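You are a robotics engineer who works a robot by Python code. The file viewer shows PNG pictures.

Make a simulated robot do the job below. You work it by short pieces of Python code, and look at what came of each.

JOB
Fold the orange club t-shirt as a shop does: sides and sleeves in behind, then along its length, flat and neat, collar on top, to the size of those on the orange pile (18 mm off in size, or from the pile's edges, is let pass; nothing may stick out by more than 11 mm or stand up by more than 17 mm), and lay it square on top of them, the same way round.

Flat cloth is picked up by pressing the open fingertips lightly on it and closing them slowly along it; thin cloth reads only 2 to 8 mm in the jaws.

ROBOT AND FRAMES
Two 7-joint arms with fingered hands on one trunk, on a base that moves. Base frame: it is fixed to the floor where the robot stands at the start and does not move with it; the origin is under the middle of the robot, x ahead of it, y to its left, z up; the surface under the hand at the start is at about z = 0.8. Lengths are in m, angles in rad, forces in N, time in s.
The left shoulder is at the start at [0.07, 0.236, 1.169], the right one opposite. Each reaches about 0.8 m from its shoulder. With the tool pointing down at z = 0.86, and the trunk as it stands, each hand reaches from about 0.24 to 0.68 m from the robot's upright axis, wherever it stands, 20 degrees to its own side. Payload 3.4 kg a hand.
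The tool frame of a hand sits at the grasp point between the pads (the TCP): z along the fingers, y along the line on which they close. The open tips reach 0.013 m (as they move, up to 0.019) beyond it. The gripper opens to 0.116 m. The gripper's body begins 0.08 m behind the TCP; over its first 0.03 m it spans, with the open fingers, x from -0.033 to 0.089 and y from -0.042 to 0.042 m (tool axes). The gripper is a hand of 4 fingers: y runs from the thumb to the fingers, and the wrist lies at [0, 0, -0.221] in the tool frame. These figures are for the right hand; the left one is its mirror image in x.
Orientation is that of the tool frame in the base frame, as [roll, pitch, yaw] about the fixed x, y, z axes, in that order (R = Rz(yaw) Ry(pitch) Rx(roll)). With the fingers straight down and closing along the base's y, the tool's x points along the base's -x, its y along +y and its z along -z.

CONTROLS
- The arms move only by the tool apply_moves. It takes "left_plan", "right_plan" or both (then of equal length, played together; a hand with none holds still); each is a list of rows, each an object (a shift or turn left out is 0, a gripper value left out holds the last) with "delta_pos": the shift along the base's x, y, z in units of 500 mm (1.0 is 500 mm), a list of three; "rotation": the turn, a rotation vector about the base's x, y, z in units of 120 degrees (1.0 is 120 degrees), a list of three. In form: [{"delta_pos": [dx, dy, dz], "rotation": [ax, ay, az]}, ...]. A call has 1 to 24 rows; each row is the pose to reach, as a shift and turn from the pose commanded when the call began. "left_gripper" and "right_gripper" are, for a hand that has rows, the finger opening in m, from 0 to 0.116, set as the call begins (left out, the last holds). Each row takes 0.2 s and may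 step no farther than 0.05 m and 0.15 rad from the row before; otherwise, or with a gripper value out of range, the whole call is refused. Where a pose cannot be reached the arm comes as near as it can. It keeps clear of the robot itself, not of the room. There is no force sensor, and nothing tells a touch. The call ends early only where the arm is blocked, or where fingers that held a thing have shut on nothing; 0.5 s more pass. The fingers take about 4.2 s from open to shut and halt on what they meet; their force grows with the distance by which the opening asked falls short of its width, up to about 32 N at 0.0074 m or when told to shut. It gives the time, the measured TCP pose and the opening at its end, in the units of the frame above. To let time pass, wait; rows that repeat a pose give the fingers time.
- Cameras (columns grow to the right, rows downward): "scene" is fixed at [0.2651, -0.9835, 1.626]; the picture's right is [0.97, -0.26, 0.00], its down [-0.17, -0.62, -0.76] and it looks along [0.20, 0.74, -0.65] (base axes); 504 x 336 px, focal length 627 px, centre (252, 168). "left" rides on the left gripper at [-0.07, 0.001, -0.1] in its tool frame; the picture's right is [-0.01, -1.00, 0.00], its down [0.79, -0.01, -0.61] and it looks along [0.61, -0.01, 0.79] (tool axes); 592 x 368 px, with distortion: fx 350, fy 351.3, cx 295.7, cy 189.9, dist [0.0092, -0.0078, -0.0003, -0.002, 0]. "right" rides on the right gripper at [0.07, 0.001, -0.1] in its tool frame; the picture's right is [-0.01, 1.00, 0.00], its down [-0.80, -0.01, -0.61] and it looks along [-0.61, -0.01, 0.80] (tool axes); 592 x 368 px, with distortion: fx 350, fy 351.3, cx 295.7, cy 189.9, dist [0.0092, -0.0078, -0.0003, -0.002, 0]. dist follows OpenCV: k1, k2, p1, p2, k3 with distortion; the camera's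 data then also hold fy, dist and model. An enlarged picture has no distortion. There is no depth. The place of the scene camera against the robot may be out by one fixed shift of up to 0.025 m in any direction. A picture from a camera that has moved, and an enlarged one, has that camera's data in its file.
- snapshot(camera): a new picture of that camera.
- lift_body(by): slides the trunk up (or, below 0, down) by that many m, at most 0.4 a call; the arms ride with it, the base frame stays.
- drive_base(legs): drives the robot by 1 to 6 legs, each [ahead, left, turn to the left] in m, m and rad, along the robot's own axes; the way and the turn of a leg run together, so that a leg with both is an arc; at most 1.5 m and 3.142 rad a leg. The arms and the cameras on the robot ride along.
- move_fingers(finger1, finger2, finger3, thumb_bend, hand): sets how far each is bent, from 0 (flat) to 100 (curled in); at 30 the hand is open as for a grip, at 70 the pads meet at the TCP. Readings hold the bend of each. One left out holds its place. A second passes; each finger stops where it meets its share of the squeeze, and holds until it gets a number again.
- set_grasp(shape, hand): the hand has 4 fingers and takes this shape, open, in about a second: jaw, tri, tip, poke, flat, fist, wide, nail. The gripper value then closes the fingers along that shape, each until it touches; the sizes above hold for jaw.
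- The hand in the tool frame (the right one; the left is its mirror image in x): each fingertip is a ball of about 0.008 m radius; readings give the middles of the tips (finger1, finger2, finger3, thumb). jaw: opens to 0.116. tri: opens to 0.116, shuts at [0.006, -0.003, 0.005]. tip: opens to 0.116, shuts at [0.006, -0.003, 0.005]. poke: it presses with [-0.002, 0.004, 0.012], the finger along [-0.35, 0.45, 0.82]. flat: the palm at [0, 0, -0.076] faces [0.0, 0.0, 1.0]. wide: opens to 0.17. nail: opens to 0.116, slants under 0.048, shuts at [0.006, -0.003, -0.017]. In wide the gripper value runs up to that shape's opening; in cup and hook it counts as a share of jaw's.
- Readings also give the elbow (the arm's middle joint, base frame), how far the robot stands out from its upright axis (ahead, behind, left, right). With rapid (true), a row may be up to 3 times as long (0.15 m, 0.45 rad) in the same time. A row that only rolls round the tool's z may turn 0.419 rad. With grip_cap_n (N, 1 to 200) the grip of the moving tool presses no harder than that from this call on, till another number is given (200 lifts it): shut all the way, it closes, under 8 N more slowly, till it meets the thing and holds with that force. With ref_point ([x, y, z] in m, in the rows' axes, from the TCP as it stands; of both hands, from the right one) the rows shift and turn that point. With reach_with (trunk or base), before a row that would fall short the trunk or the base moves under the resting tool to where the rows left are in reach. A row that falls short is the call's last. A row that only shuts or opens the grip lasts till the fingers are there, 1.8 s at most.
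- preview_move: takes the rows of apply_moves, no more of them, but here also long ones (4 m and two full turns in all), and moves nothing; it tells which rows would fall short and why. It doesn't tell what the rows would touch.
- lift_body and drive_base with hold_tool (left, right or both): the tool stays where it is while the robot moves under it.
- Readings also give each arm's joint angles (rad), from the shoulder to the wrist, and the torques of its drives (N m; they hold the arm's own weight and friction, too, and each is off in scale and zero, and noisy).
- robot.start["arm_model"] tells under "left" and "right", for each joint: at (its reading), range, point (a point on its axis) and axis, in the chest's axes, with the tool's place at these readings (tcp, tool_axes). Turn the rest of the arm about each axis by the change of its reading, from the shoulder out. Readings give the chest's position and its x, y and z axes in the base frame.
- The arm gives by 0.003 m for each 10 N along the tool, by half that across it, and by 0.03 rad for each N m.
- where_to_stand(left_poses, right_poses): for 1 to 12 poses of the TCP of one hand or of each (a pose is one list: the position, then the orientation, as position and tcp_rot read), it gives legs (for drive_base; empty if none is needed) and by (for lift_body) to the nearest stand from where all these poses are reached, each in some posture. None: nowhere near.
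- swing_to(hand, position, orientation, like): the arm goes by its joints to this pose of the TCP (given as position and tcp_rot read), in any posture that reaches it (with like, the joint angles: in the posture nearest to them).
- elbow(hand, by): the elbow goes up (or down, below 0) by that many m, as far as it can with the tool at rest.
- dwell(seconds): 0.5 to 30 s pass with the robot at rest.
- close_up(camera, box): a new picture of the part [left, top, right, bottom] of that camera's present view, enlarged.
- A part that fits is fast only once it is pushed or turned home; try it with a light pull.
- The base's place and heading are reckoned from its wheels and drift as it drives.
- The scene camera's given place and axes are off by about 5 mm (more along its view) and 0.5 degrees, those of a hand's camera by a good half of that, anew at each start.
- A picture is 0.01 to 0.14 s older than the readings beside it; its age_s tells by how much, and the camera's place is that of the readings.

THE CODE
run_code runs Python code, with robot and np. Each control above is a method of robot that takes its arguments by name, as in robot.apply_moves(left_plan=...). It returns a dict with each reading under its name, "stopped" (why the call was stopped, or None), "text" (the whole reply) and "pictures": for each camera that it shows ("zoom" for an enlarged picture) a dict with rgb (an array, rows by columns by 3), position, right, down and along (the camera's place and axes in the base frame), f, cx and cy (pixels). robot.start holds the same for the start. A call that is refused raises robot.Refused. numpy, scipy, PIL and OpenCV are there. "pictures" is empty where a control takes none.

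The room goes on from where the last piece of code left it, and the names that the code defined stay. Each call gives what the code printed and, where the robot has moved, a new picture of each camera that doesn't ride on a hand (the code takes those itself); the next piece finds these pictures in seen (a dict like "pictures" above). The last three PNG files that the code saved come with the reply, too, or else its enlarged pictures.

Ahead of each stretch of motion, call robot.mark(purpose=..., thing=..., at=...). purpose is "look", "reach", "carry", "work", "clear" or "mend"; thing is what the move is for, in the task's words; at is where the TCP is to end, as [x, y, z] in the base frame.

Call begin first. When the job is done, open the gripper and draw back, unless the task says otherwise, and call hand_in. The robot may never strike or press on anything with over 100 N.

Request:
begin()

```text
The code runs in /workdir/runs/start0.
time: 0.0
left_position: [0.4658, -0.0315, 1.0974]
left_tcp_rot: [3.14, 0.0, -3.142]
left_width: 0.1159
left_shape: jaw
left_bend: [30.0, 30.0, 30.0, 30.0]
left_fingertips: [[-0.0196, 0.0657, 0.005], [0.0188, 0.0656, 0.0056], [0.019, -0.0658, 0.0053], [-0.0186, -0.0662, 0.0045]]
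left_joint angles: [1.936, 0.112, -1.569, 1.278, -1.234, 1.712, -0.38]
left_joint torques: [15.55, 2.87, 7.86, 0.18, 0.26, -0.24, -0.18]
left_elbow: [0.327, 0.238, 1.268]
right_position: [0.3319, -0.3872, 1.0978]
right_tcp_rot: [3.138, -0.004, -3.14]
right_width: 0.1159
right_shape: jaw
right_bend: [30.0, 30.0, 30.0, 30.0]
right_fingertips: [[0.0189, 0.0658, 0.005], [-0.0198, 0.0664, 0.0057], [-0.0194, -0.065, 0.0049], [0.0187, -0.0661, 0.0045]]
right_joint angles: [0.442, 2.091, -0.173, 2.108, -1.007, 1.588, 1.95]
right_joint torques: [4.13, 7.32, 5.63, -3.33, 0.0, 0.18, -0.16]
right_elbow: [0.039, -0.476, 1.3]
trunk travel left (down, up): [-0.676, 0.264]
robot x, y, heading: [-0.0001, 0.0048, -0.0]
stands out: [0.56, 0.26, 0.3, 0.55]
chest position: [0.0026, -0.0018, 1.1693]
chest axes: [[1.0, 0.0, -0.0022], [0.0, 1.0, 0.0015], [0.0022, -0.0015, 1.0]]
at 0 s; pictures: scene
```

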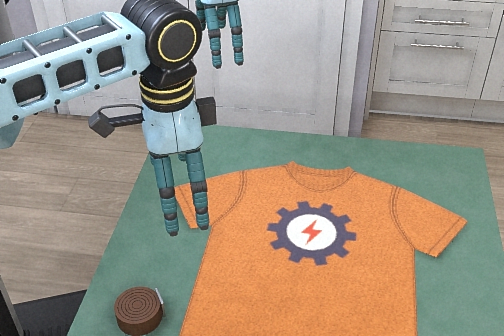

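```python
from PIL import Image
import json
def save(p,name,scale=1):
    im=Image.fromarray(np.asarray(p['rgb']).astype(np.uint8))
    if scale!=1: im=im.resize((int(im.width*scale),int(im.height*scale)),Image.LANCZOS)
    im.save(name)
P={}
for c in ['scene','left','right']:
    r=robot.snapshot(camera=c)
    P[c]=r['pictures'][c]
    print(c,{k:v for k,v in P[c].items() if k!='rgb'})
    save(P[c],c+'.png',2)
print(robot.start.keys())
print(robot.start['arm_model'])
```

```text
scene {'position': array([ 0.2651, -0.9835,  1.626 ]), 'right': array([ 0.9654, -0.2607,  0.    ]), 'down': array([-0.1687, -0.6246, -0.7625]), 'along': array([ 0.1988,  0.7361, -0.647 ]), 'f': 627.0, 'cx': 252.0, 'cy': 168.0, 'age_s': 0.123}
left {'position': array([ 0.5356, -0.0325,  1.1963]), 'right': array([ 0.0088, -1.    ,  0.0013]), 'down': array([-0.7952, -0.0062,  0.6064]), 'along': array([-0.6064, -0.0064, -0.7952]), 'f': 350.0, 'cx': 295.7, 'cy': 189.9, 'fy': 351.3, 'dist': array([ 0.0092, -0.0078, -0.0003, -0.002 ,  0.    ]), 'model': 'radial', 'age_s': 0.052}
right {'position': array([ 0.2627, -0.3866,  1.1973]), 'right': array([7.8e-03, 1.0e+00, 8.0e-04]), 'down': array([ 0.7967, -0.0067,  0.6044]), 'along': array([ 0.6043, -0.0041, -0.7967]), 'f': 350.0, 'cx': 295.7, 'cy': 189.9, 'fy': 351.3, 'dist': array([ 0.0092, -0.0078, -0.0003, -0.002 ,  0.    ]), 'model': 'radial', 'age_s': 0.052}
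dict_keys(['stopped', 'text', 'time', 'left_position', 'left_tcp_rot', 'left_width', 'left_shape', 'left_bend', 'left_fingertips', 'left_joint angles', 'left_joint torques', 'left_elbow', 'right_position', 'right_tcp_rot', 'right_width', 'right_shape', 'right_bend', 'right_fingertips', 'right_joint angles', 'right_joint torques', 'right_elbow', 'trunk travel left (down, up)', 'robot x, y, heading', 'stands out', 'chest position', 'chest axes', 'pictures', 'arm_model'])
{'left': {'at': [1.93592, 0.11118, -1.56957, 1.27723, -1.23447, 1.71182, -0.38066], 'range': [[-1.15192, 2.96706], [-0.40143, 2.56563], [-2.56563, 2.56563], [0.03491, 2.51327], [-2.86234, 2.86234], [-2.00713, 2.00713], [-3.00197, 3.00197]], 'point': [[0.0674, 0.171, 0.0], [0.0674, 0.2379, -0.0001], [0.1435, 0.247, 0.0291], [0.3241, 0.2398, 0.0987], [0.3843, 0.1619, 0.1221], [0.4601, -0.0278, 0.1517], [0.4603, -0.0279, 0.0967]], 'axis': [[0.0, -1.0, 0.0015], [-0.3591, 0.0014, 0.9333], [-0.9276, -0.1114, -0.3567], [0.3592, -0.0026, -0.9333], [-0.3671, 0.919, -0.1438], [0.9285, 0.3713, 0.0027], [-0.0037, 0.0021, 1.0]], 'slides': [False, False, False, False, False, False, False], 'tcp': [0.4609, -0.0282, -0.0697], 'tool_axes': [[-1.0, 0.0003, -0.0037], [0.0003, 1.0, -0.0021], [0.0037, -0.0021, -1.0]]}, 'right': {'at': [0.44104, 2.0909, -0.17209, 2.10783, -1.00653, 1.58808, 1.94971], 'range': [[-1.15192, 2.96706], [-0.40143, 2.56563], [-2.56563, 2.56563], [0.03491, 2.51327], [-2.86234, 2.86234], [-2.00713, 2.00713], [-3.00197, 3.00197]], 'point': [[0.0674, -0.1674, 0.0005], [0.0674, -0.2343, 0.0006], [0.0499, -0.3055, 0.0375], [0.0365, -0.4739, 0.132], [0.1354, -0.4605, 0.149], [0.327, -0.3839, 0.1527], [0.327, -0.3839, 0.0977]], 'axis': [[0.0, -1.0, 0.0015], [-0.9034, -0.0006, -0.4289], [-0.2132, -0.8671, 0.4503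], [-0.2121, 0.4909, 0.845], [0.9285, 0.3708, 0.0176], [-0.3709, 0.9287, 0.0002], [0.0002, 0.0003, -1.0]], 'slides': [False, False, False, False, False, False, False], 'tcp': [0.3271, -0.3839, -0.0687], 'tool_axes': [[-1.0, -0.0011, -0.0002], [-0.0011, 1.0, 0.0003], [0.0002, 0.0003, -1.0]]}}
at 0 s; pictures: scene.png, left.png, right.png
```

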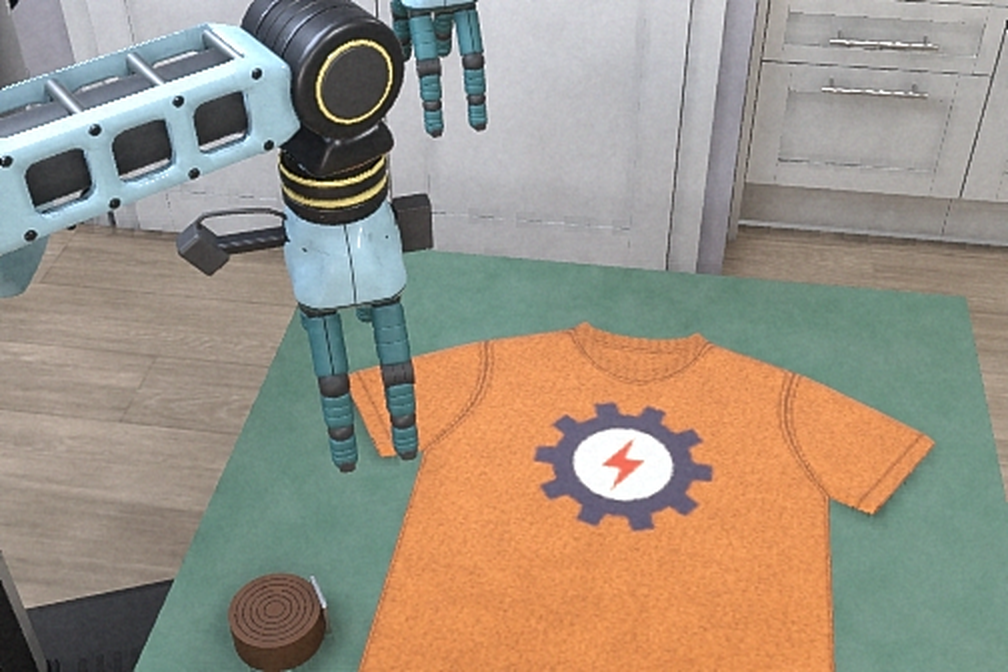

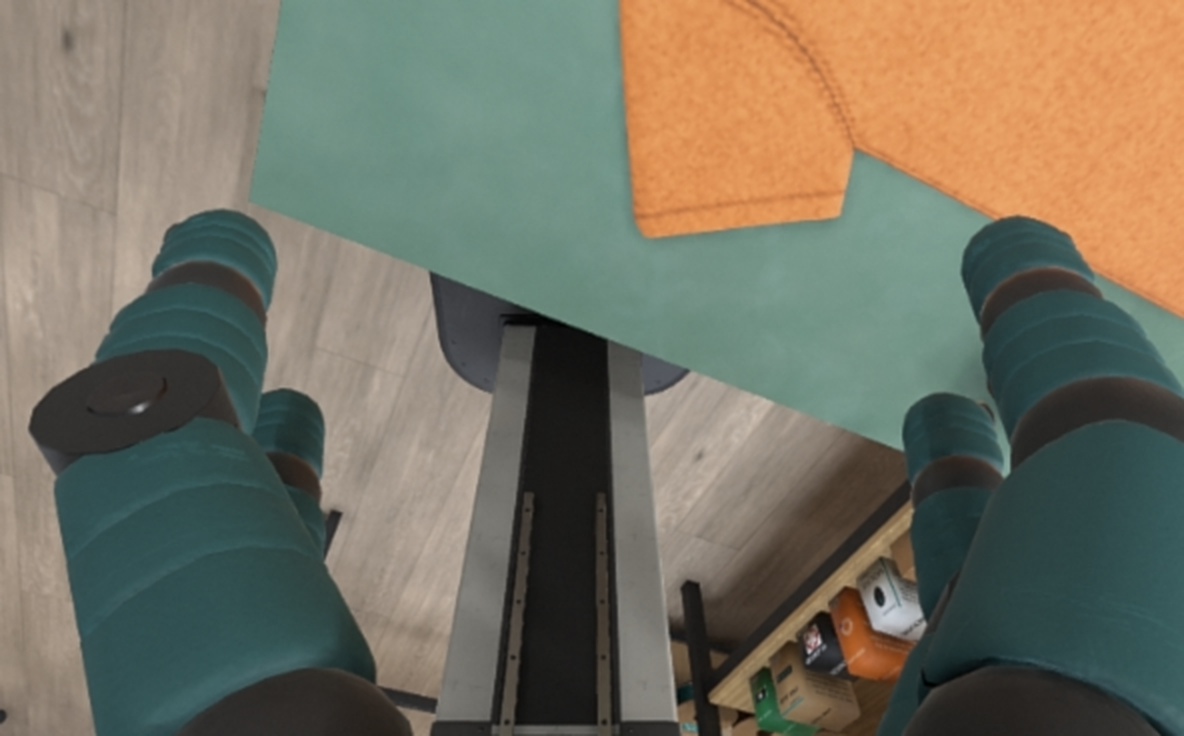

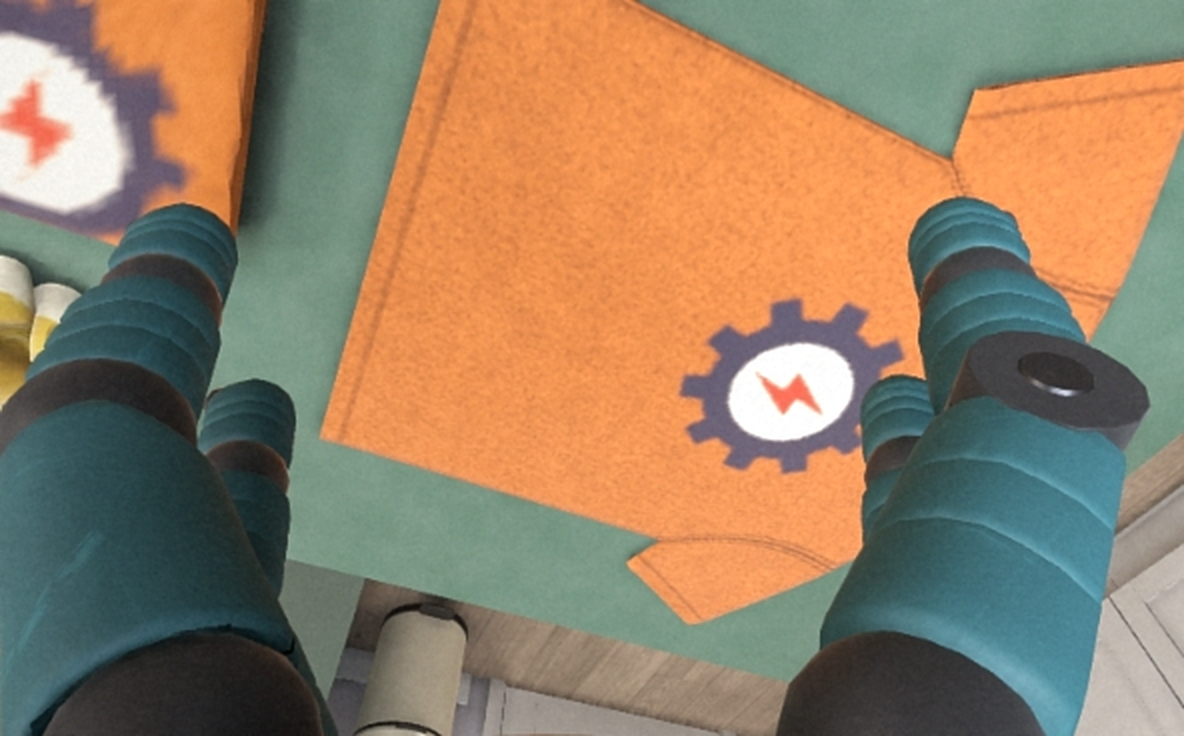

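```python
import cv2
def proj(p,X):
    X=np.asarray(X,float)
    d=X-np.asarray(p['position'])
    z=d@np.asarray(p['along']); x=(d@np.asarray(p['right']))/z; y=(d@np.asarray(p['down']))/z
    fy=p.get('fy',p['f'])
    if 'dist' in p and p['dist'] is not None:
        k1,k2,p1,p2,k3=p['dist']; r2=x*x+y*y
        rad=1+k1*r2+k2*r2**2+k3*r2**3
        x,y=x*rad+2*p1*x*y+p2*(r2+2*x*x), y*rad+p1*(r2+2*y*y)+2*p2*x*y
        z=np.where(r2>2.5,-1,z)
    return np.stack([p['f']*x+p['cx'],fy*y+p['cy']],-1),z
def ray(p,u,v):
    fy=p.get('fy',p['f'])
    if 'dist' in p and p['dist'] is not None:
        K=np.array([[p['f'],0,p['cx']],[0,fy,p['cy']],[0,0,1]])
        x,y=cv2.undistortPoints(np.array([[[u,v]]],float),K,np.asarray(p['dist'],float))[0,0]
    else: x,y=(u-p['cx'])/p['f'],(v-p['cy'])/fy
    d=np.asarray(p['along'])+x*np.asarray(p['right'])+y*np.asarray(p['down'])
    return d/np.linalg.norm(d)
def hit(p,u,v,z=0.8):
    d=ray(p,u,v); o=np.asarray(p['position']); return o+d*(z-o[2])/d[2]
def tri(*obs):
    A=np.zeros((3,3));b=np.zeros(3)
    for p,u,v in obs:
        d=ray(p,u,v);M=np.eye(3)-np.outer(d,d);A+=M;b+=M@np.asarray(p['position'])
    X=np.linalg.solve(A,b)
    return X,[np.linalg.norm(np.cross(ray(p,u,v),X-np.asarray(p['position']))) for p,u,v in obs]
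def ortho(p,z=0.8,xr=(0,1.2),yr=(-1.0,0.4),res=0.0012,grid=0.1):
    # image: up = +x, left = +y
    xs=np.arange(xr[1],xr[0],-res); ys=np.arange(yr[1],yr[0],-res)
    X=np.stack(list(np.meshgrid(xs,ys,indexing='ij'))+[np.full((len(xs),len(ys)),z)],-1)
    uv,zz=proj(p,X); uv[zz<=0]=-100
    im=cv2.remap(np.ascontiguousarray(p['rgb']).astype(np.uint8),uv[...,0].astype(np.float32),uv[...,1].astype(np.float32),cv2.INTER_LINEAR)
    if grid:
        for x in np.arange(np.ceil(xr[0]/grid)*grid,xr[1],grid):
            r=int(round((xr[1]-x)/res)); cv2.line(im,(0,r),(im.shape[1],r),(255,255,255),1); cv2.putText(im,'%.2f'%x,(2,r-2),0,0.45,(255,255,0),1)
        for y in np.arange(np.ceil(yr[0]/grid)*grid,yr[1],grid):
            c=int(round((yr[1]-y)/res)); cv2.line(im,(c,0),(c,im.shape[0]),(255,255,255),1); cv2.putText(im,'%.2f'%y,(c+2,12),0,0.45,(255,255,0),1)
    return im
for c in P: Image.fromarray(ortho(P[c])).save('o_'+c+'.png')
```

```text
at 0 s; pictures: o_scene.png, o_left.png, o_right.png
```

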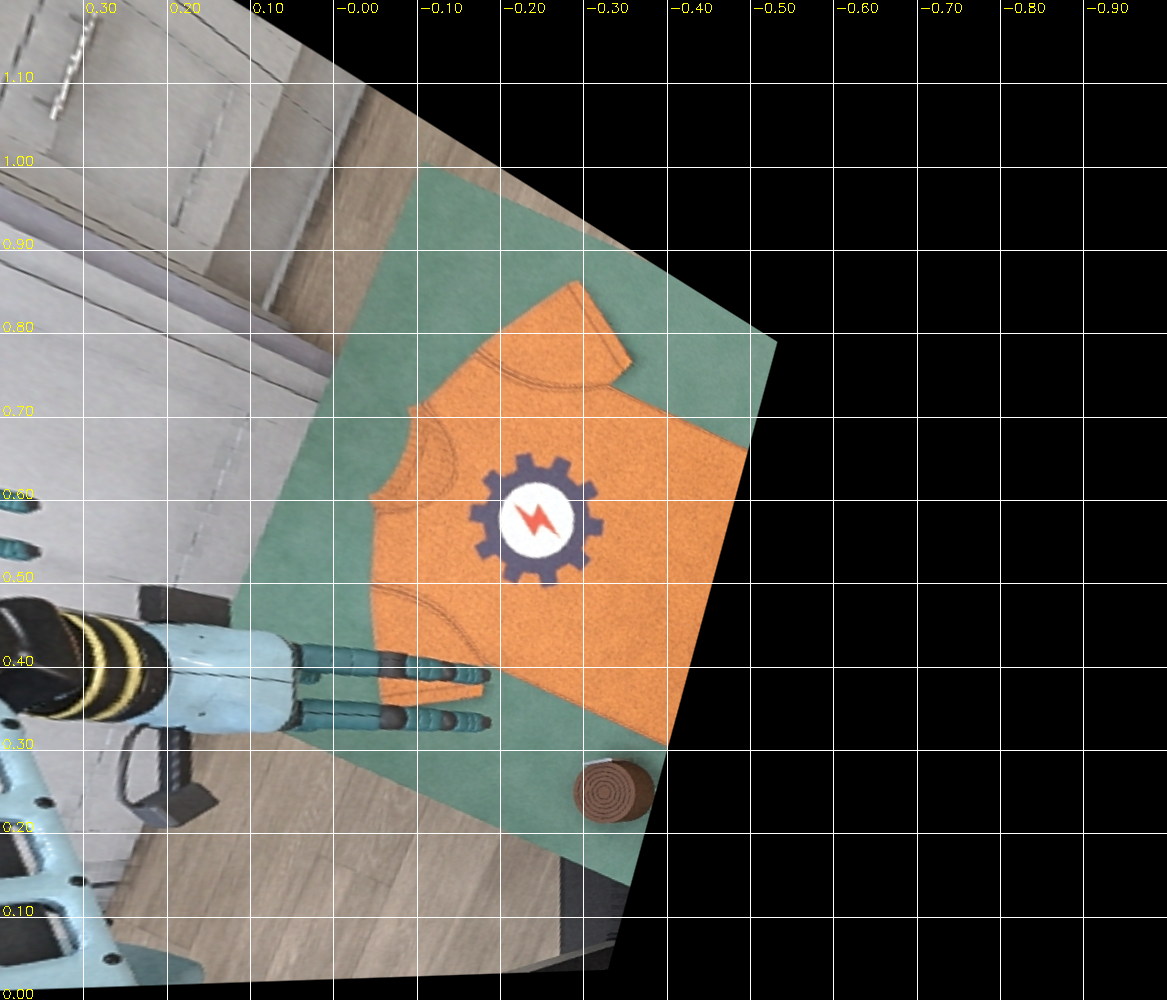

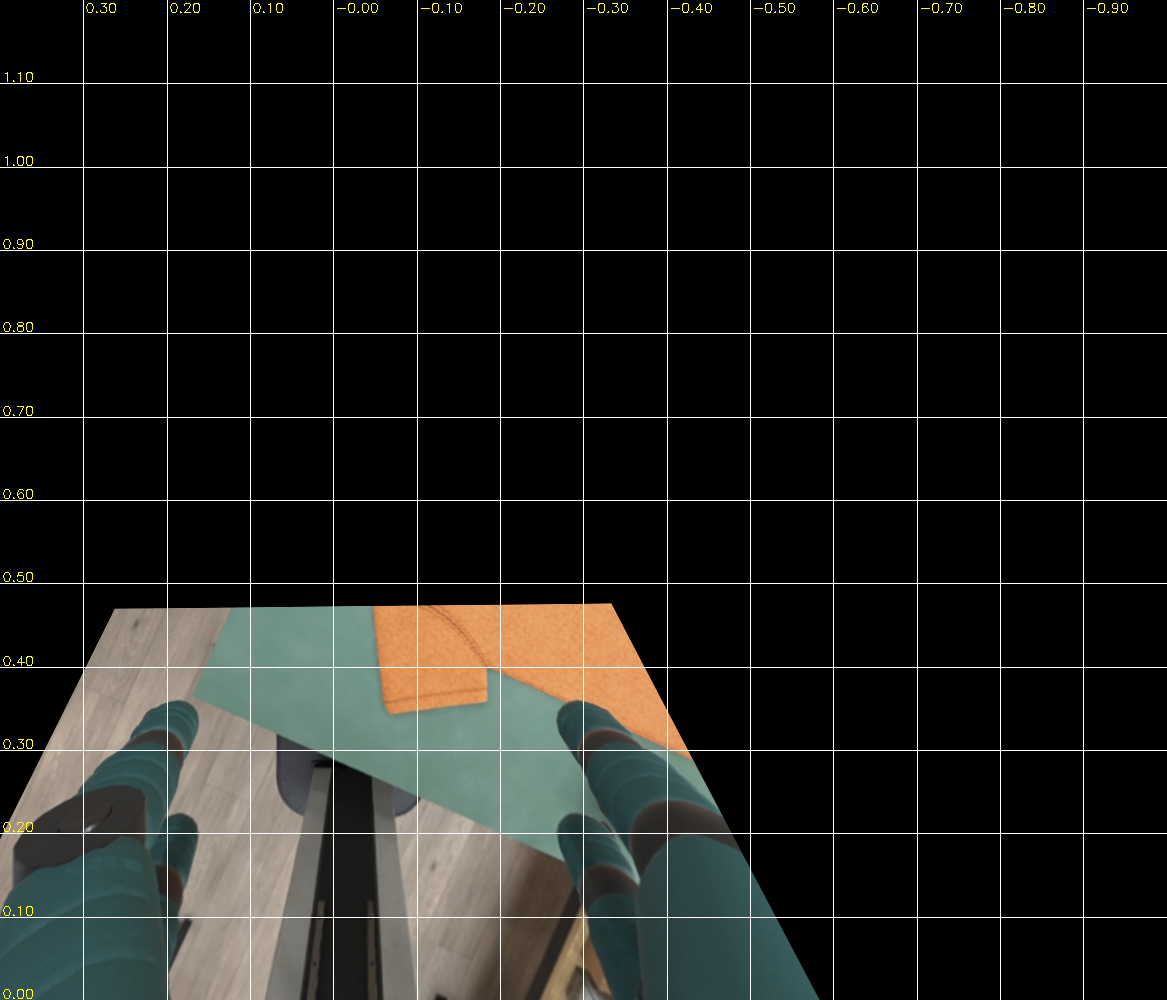

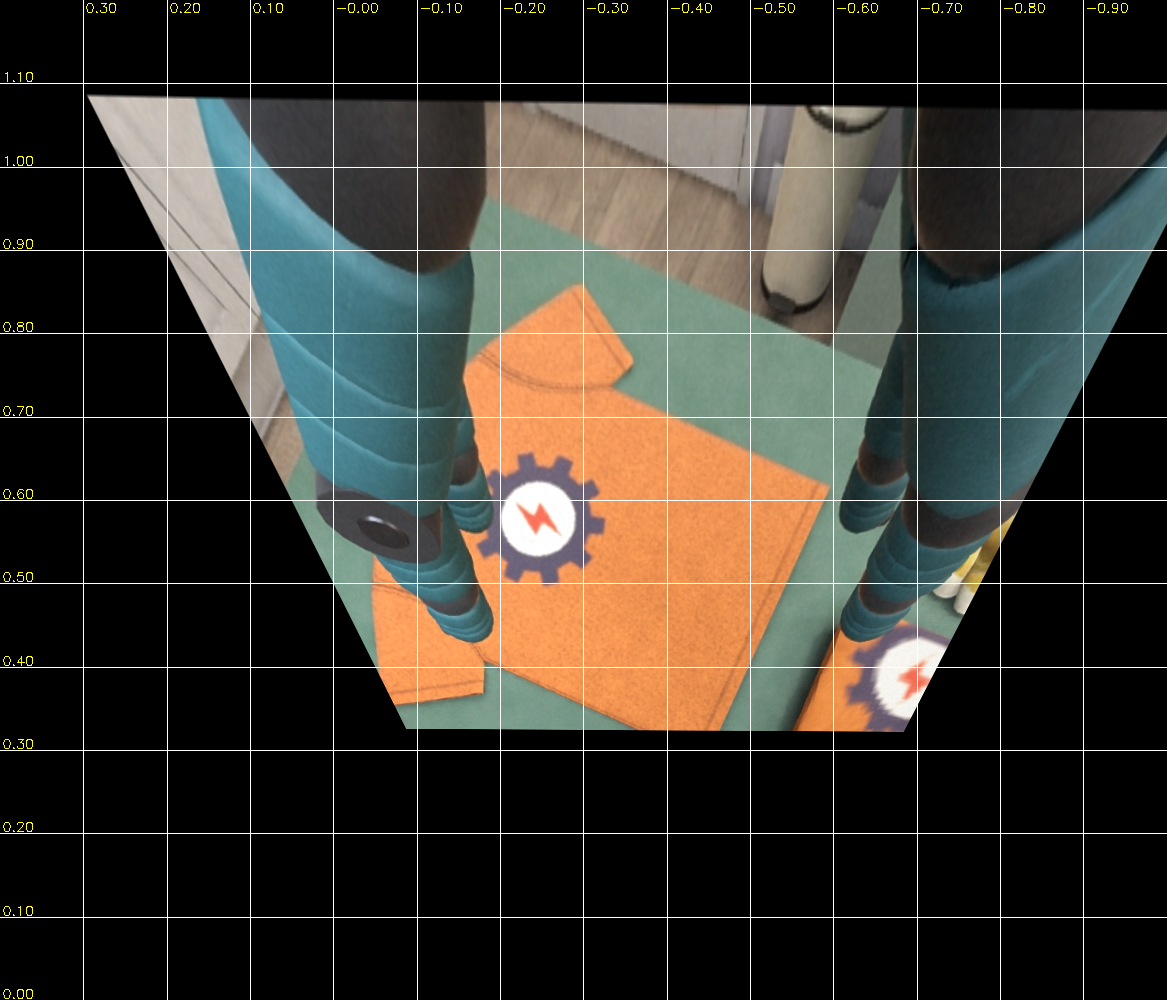

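```python
r=robot.close_up(camera='scene',box=[260,140,400,233]); save(r['pictures']['zoom'],'z1.png',1.5)
print(r['pictures']['zoom']['rgb'].shape)
r=robot.close_up(camera='right',box=[0,0,220,220]); save(r['pictures']['zoom'],'z2.png',1.5)
r=robot.close_up(camera='left',box=[280,0,480,140]); save(r['pictures']['zoom'],'z3.png',1.5)
```

```text
(336, 504, 3)
at 0 s; pictures: z1.png, z2.png, z3.png
```

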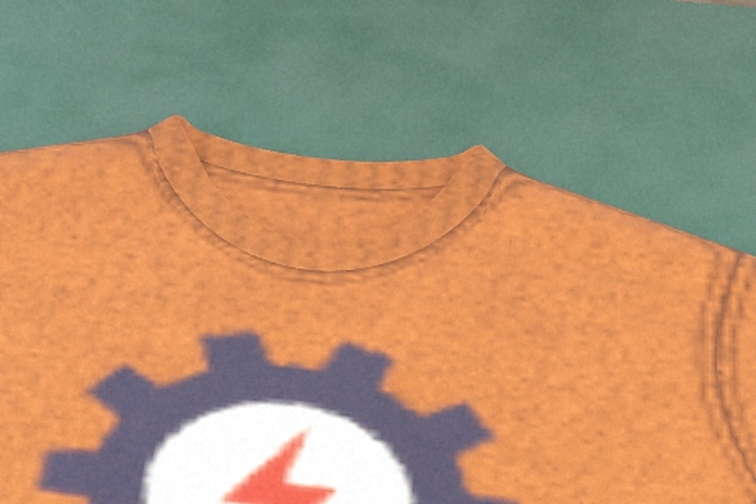

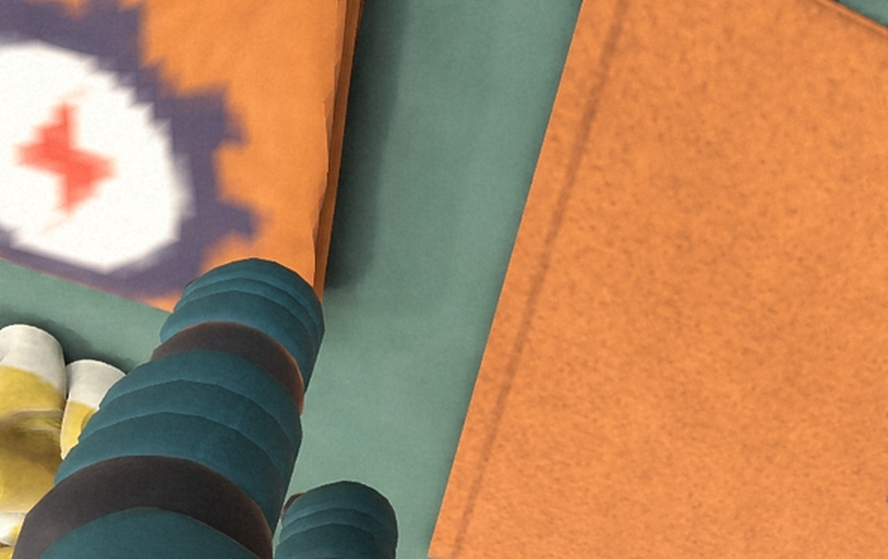

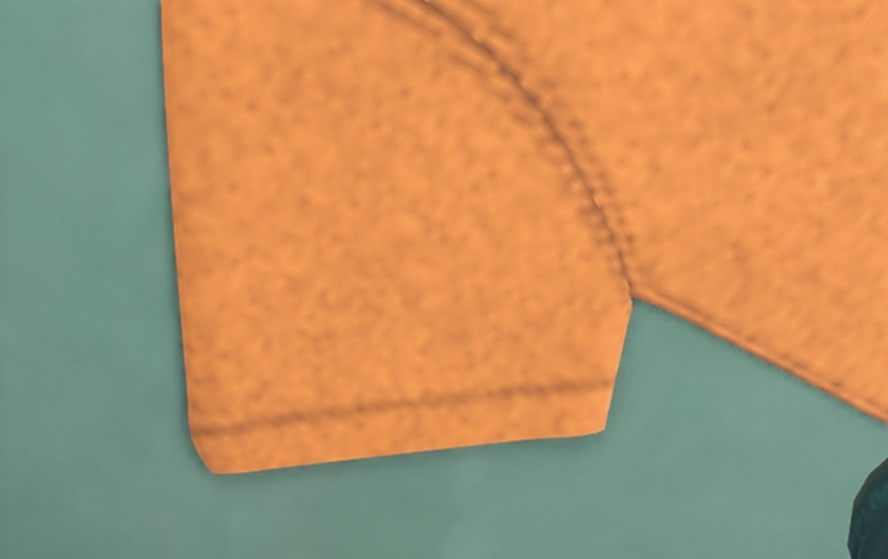

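```python
S=P['scene'];Rr=P['right'];Ll=P['left']
print('logo',tri((S,311.5,232),(Rr,395,196)))
print('far armpit',tri((S,414.5,248.5),(Rr,327,270.5)))
print('far cuff low',tri((S,437,257),(Rr,313.5,282)))
print('near armpit',tri((Ll,427.5,74),(Rr,476.5,80)))
print('near cuff low',tri((Ll,421,108),(Rr,487,45)))
a=hit(Ll,125,101);b=hit(Ll,450,225);print('near edge',a,b,np.degrees(np.arctan2(*(a-b)[[1,0]]))-90)
a=hit(S,482,148.5);b=hit(S,218,125.5);print('left edge',a,b,np.degrees(np.arctan2(*(a-b)[[1,0]])))
a=hit(Rr,160,219);b=hit(Rr,220,0);print('hem',a,b,np.degrees(np.arctan2(*(a-b)[[1,0]])))
a=hit(Rr,160,219);b=hit(Rr,327,270.5);print('far side',a,b,np.degrees(np.arctan2(*(b-a)[[1,0]]))-90)
a=hit(Rr,318,0);b=hit(Rr,476.5,80);print('near side',a,b,np.degrees(np.arctan2(*(b-a)[[1,0]]))-90)
TH=np.radians(-24.0)
def W(u,v,z=0.8): return np.array([u*np.cos(TH)-v*np.sin(TH),u*np.sin(TH)+v*np.cos(TH),z])
def UV(X): X=np.asarray(X); return np.array([X[0]*np.cos(TH)+X[1]*np.sin(TH),-X[0]*np.sin(TH)+X[1]*np.cos(TH),X[2]])
for uu in [0.72,0.8,0.88,0.95]:
    try:
        r=robot.where_to_stand(left_poses=[list(W(uu,0.15,0.81))+[np.pi,0,np.pi+TH]],right_poses=[list(W(uu,-0.28,0.81))+[np.pi,0,np.pi+TH]])
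        print(uu,r['text'])
    except Exception as e: print(uu,e)
```

```text
logo (array([ 0.57664564, -0.24501859,  0.79950297]), [np.float64(3.994595864092245e-05), np.float64(3.9945958640926025e-05)])
far armpit (array([ 0.73543871, -0.33565787,  0.80399828]), [np.float64(0.0013443373405173484), np.float64(0.0013443373405170689)])
far cuff low (array([ 0.7685103 , -0.35881378,  0.79984714]), [np.float64(0.0005775730683540404), np.float64(0.0005775730683540019)])
near armpit (array([ 0.40360423, -0.18218123,  0.80797255]), [np.float64(0.0013889694388502798), np.float64(0.0013889694388503025)])
near cuff low (array([ 0.36495858, -0.18333082,  0.81049904]), [np.float64(0.0019359763252702344), np.float64(0.0019359763252702507)])
near edge [0.36417181 0.16814365 0.8       ] [ 0.16734737 -0.27460732  0.8       ] -23.96748478323913
left edge [ 1.00482025 -0.10898595  0.8       ] [0.48416509 0.11619651 0.8       ] -23.38839942044083
hem [ 0.6174998  -0.59454125  0.8       ] [ 0.32411105 -0.46283548  0.8       ] -24.175889502612353
far side [ 0.6174998  -0.59454125  0.8       ] [ 0.73840549 -0.33593176  0.8       ] -25.057134043891466
near side [ 0.32467085 -0.36406245  0.8       ] [ 0.40758848 -0.17889236  0.8       ] -24.12243813123159
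0.72 legs: [[0.15, -0.225, 0.0], [0.0, 0.0, -0.262]]
by: -0.1
0.8 legs: [[0.15, -0.225, 0.0], [0.0, 0.0, -0.262]]
by: -0.1
0.88 legs: [[1.125, -0.525, 0.0], [0.0, 0.0, -0.262]]
by: -0.1
0.95 legs: [[1.125, -0.525, 0.0]]
by: -0.1
at 0 s; pictures: scene
```

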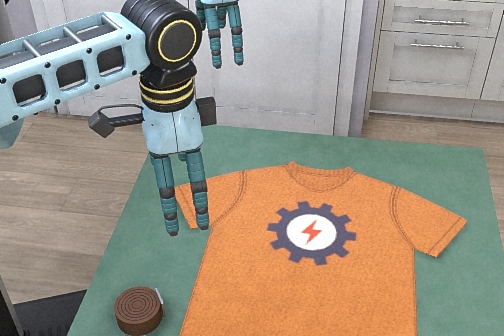

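```python
robot.mark(purpose="reach",thing="orange club t-shirt",at=[0.14,-0.53,1.098])
r=robot.drive_base(legs=[[0,-0.05,float(TH)]])
print(r['text'])
def snap(c):
    return robot.snapshot(camera=c)['pictures'][c]
def orthoT(p,z=0.8,ur=(0.2,1.0),vr=(-0.75,0.35),res=0.001,grid=0.05):
    us=np.arange(ur[1],ur[0],-res); vs=np.arange(vr[1],vr[0],-res)
    U,V=np.meshgrid(us,vs,indexing='ij')
    X=np.stack([U*np.cos(TH)-V*np.sin(TH),U*np.sin(TH)+V*np.cos(TH),np.full(U.shape,z)],-1)
    uv,zz=proj(p,X); uv[zz<=0]=-100
    im=cv2.remap(np.ascontiguousarray(p['rgb']).astype(np.uint8),uv[...,0].astype(np.float32),uv[...,1].astype(np.float32),cv2.INTER_CUBIC)
    if grid:
        ov=im.copy()
        for x in np.arange(np.ceil(ur[0]/grid)*grid,ur[1],grid):
            r=int(round((ur[1]-x)/res)); cv2.line(ov,(0,r),(im.shape[1],r),(255,255,255),1)
        for y in np.arange(np.ceil(vr[0]/grid)*grid,vr[1],grid):
            c=int(round((vr[1]-y)/res)); cv2.line(ov,(c,0),(c,im.shape[0]),(255,255,255),1)
        im=cv2.addWeighted(ov,0.4,im,0.6,0)
        for x in np.arange(np.ceil(ur[0]/grid)*grid,ur[1],grid):
            r=int(round((ur[1]-x)/res)); cv2.putText(im,'%.2f'%x,(2,r-2),0,0.4,(255,255,0),1)
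        for y in np.arange(np.ceil(vr[0]/grid)*grid,vr[1],grid):
            c=int(round((vr[1]-y)/res)); cv2.putText(im,'%.2f'%y,(c+2,12),0,0.4,(255,255,0),1)
    return im
P1={c:snap(c) for c in ['scene','left','right']}
save(P1['right'],'right.png',2);save(P1['left'],'left.png',2)
Image.fromarray(orthoT(P1['scene'])).save('o.png')
```

```text
time: 1.8
left_position: [0.4034, -0.265, 1.0972]
left_tcp_rot: [3.142, -0.002, 2.721]
left_width: 0.1159
left_shape: jaw
left_bend: [30.0, 30.0, 30.0, 30.0]
left_fingertips: [[-0.0196, 0.0657, 0.005], [0.0188, 0.0656, 0.0056], [0.019, -0.0658, 0.0053], [-0.0186, -0.0662, 0.0045]]
left_joint angles: [1.936, 0.112, -1.569, 1.276, -1.234, 1.714, -0.382]
left_joint torques: [15.92, 1.86, 8.02, -0.1, 0.23, -0.22, -0.14]
left_elbow: [0.385, 0.036, 1.267]
right_position: [0.136, -0.5351, 1.0984]
right_tcp_rot: [3.14, -0.005, 2.723]
right_width: 0.1159
right_shape: jaw
right_bend: [30.0, 30.0, 30.0, 30.0]
right_fingertips: [[0.0189, 0.0658, 0.005], [-0.0198, 0.0664, 0.0057], [-0.0194, -0.065, 0.0049], [0.0187, -0.0661, 0.0045]]
right_joint angles: [0.438, 2.091, -0.169, 2.108, -1.005, 1.588, 1.951]
right_joint torques: [4.22, 7.17, 5.69, -3.28, -0.08, 0.19, -0.17]
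right_elbow: [-0.168, -0.499, 1.301]
trunk travel left (down, up): [-0.676, 0.264]
robot x, y, heading: [-0.0073, -0.0485, -0.421]
stands out: [0.56, 0.26, 0.3, 0.55]
chest position: [-0.0077, -0.0493, 1.1693]
chest axes: [[0.9131, -0.4077, -0.0024], [0.4077, 0.9131, 0.0001], [0.0022, -0.001, 1.0]]
at 2 s; pictures: scene, right.png, left.png, o.png
```

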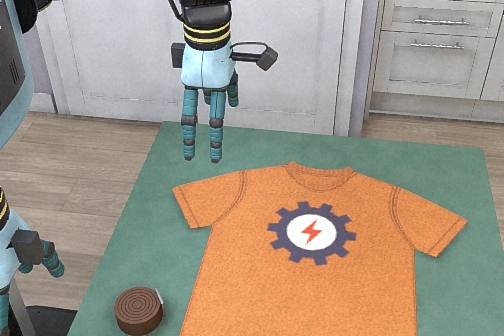

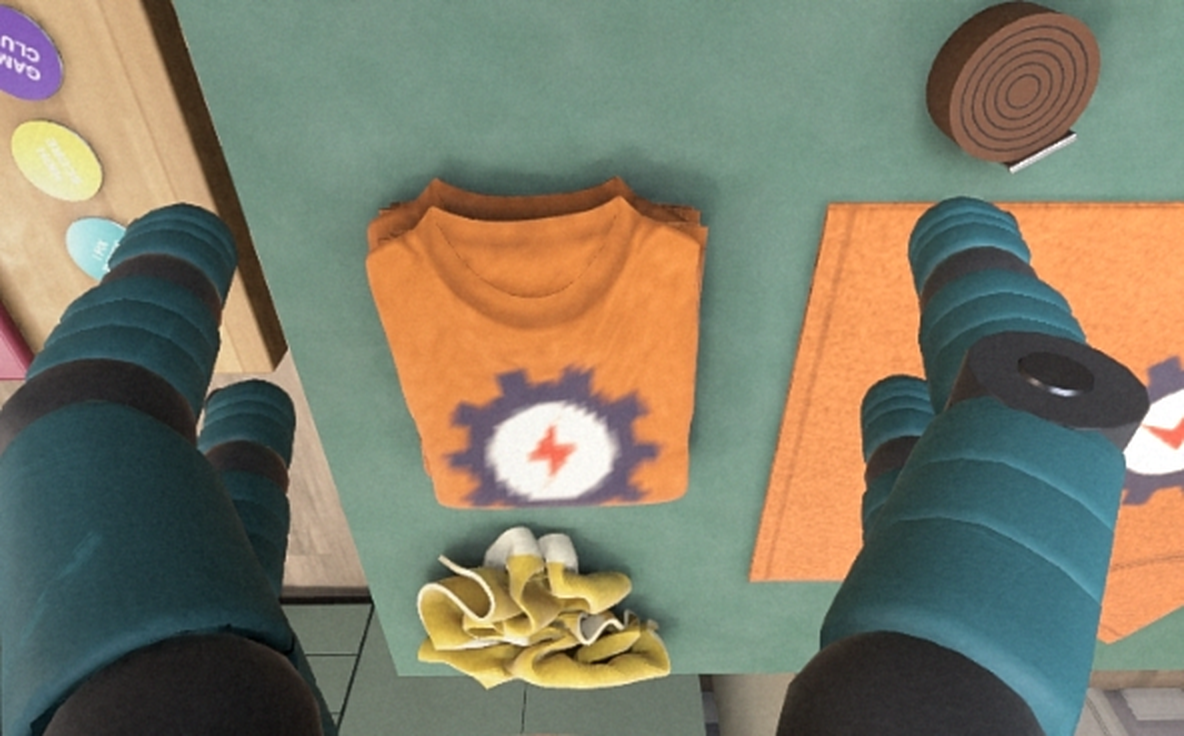

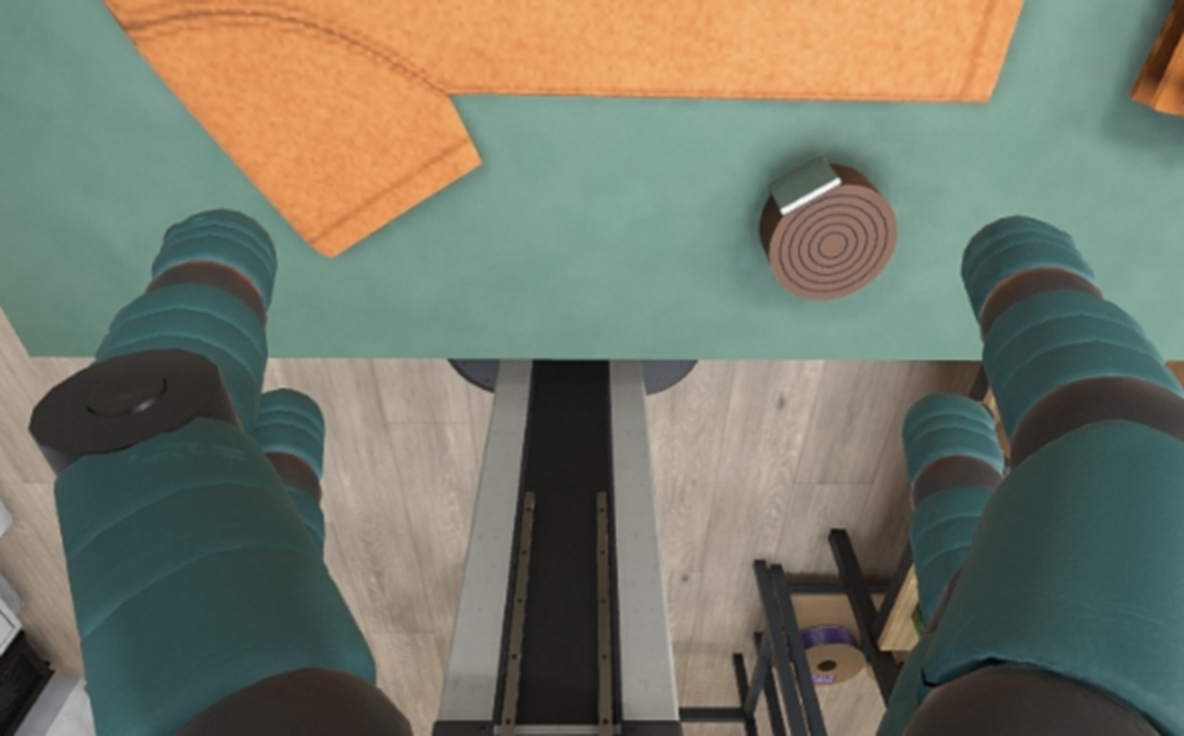

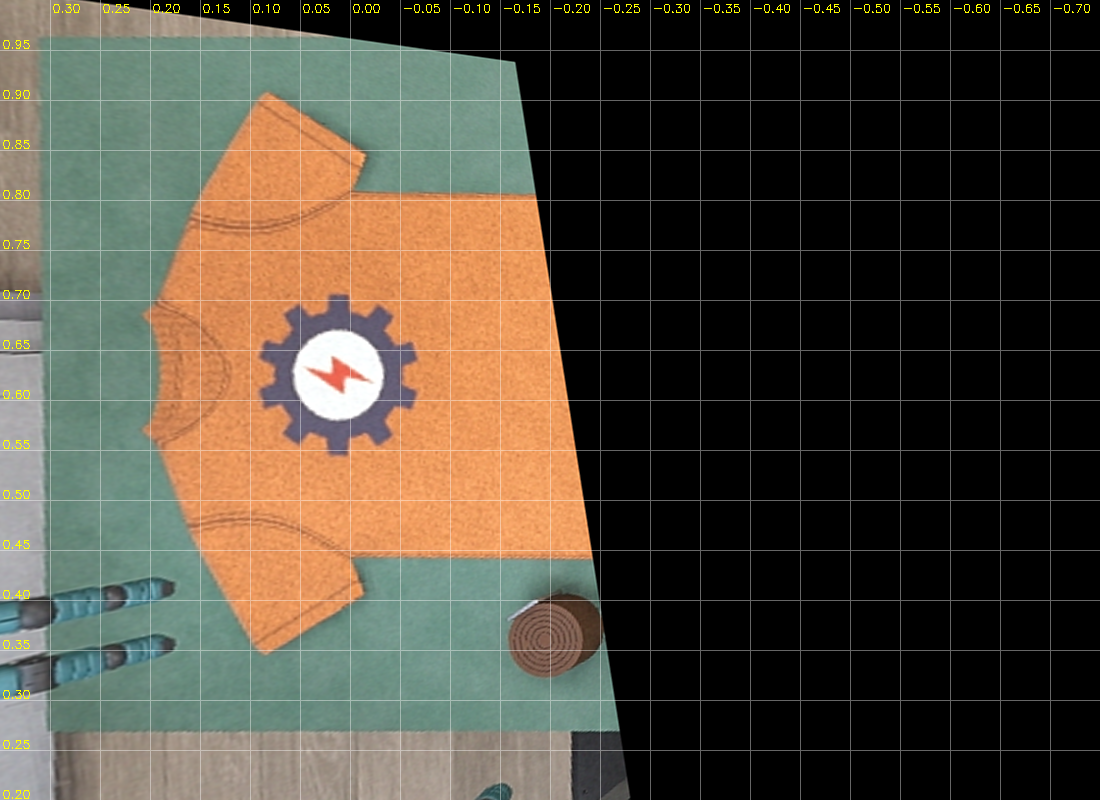

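```python
Z=robot.close_up(camera='right',box=[160,70,380,270])['pictures']['zoom']; save(Z,'z1.png',2.5); print(Z['rgb'].shape)
Z1=Z
Z=robot.close_up(camera='left',box=[512,0,592,80])['pictures']['zoom']; save(Z,'z2.png',2)
Z1L=Z
R1=P1['right']
X,e=tri((Rr,19,62),(R1,276,226)); print('bolt',UV(X),e)
Image.fromarray(orthoT(R1,z=X[2],ur=(0.35,0.8),vr=(-0.65,-0.25),res=0.0005)).save('o.png')
for nm,(u,v) in dict(hemfar=(375,290),hemnear=(414,101.5)).items(): print(nm,UV(hit(R1,u,v,0.802)))
print(UV(hit(P1['left'],494,50.5,0.802)),UV(hit(P1['left'],226,47.5,0.802)))
```

```text
(373, 592, 3)
bolt [ 0.61898567 -0.46391248  0.82520152] [np.float64(0.0009059985709797175), np.float64(0.0009059985709795796)]
hemfar [ 0.80051815 -0.29362157  0.802     ]
hemnear [ 0.44219631 -0.2930653   0.802     ]
[ 0.43749984 -0.29622984  0.802     ] [ 0.43810878 -0.00524235  0.802     ]
at 2 s; pictures: z1.png, z2.png, o.png
```

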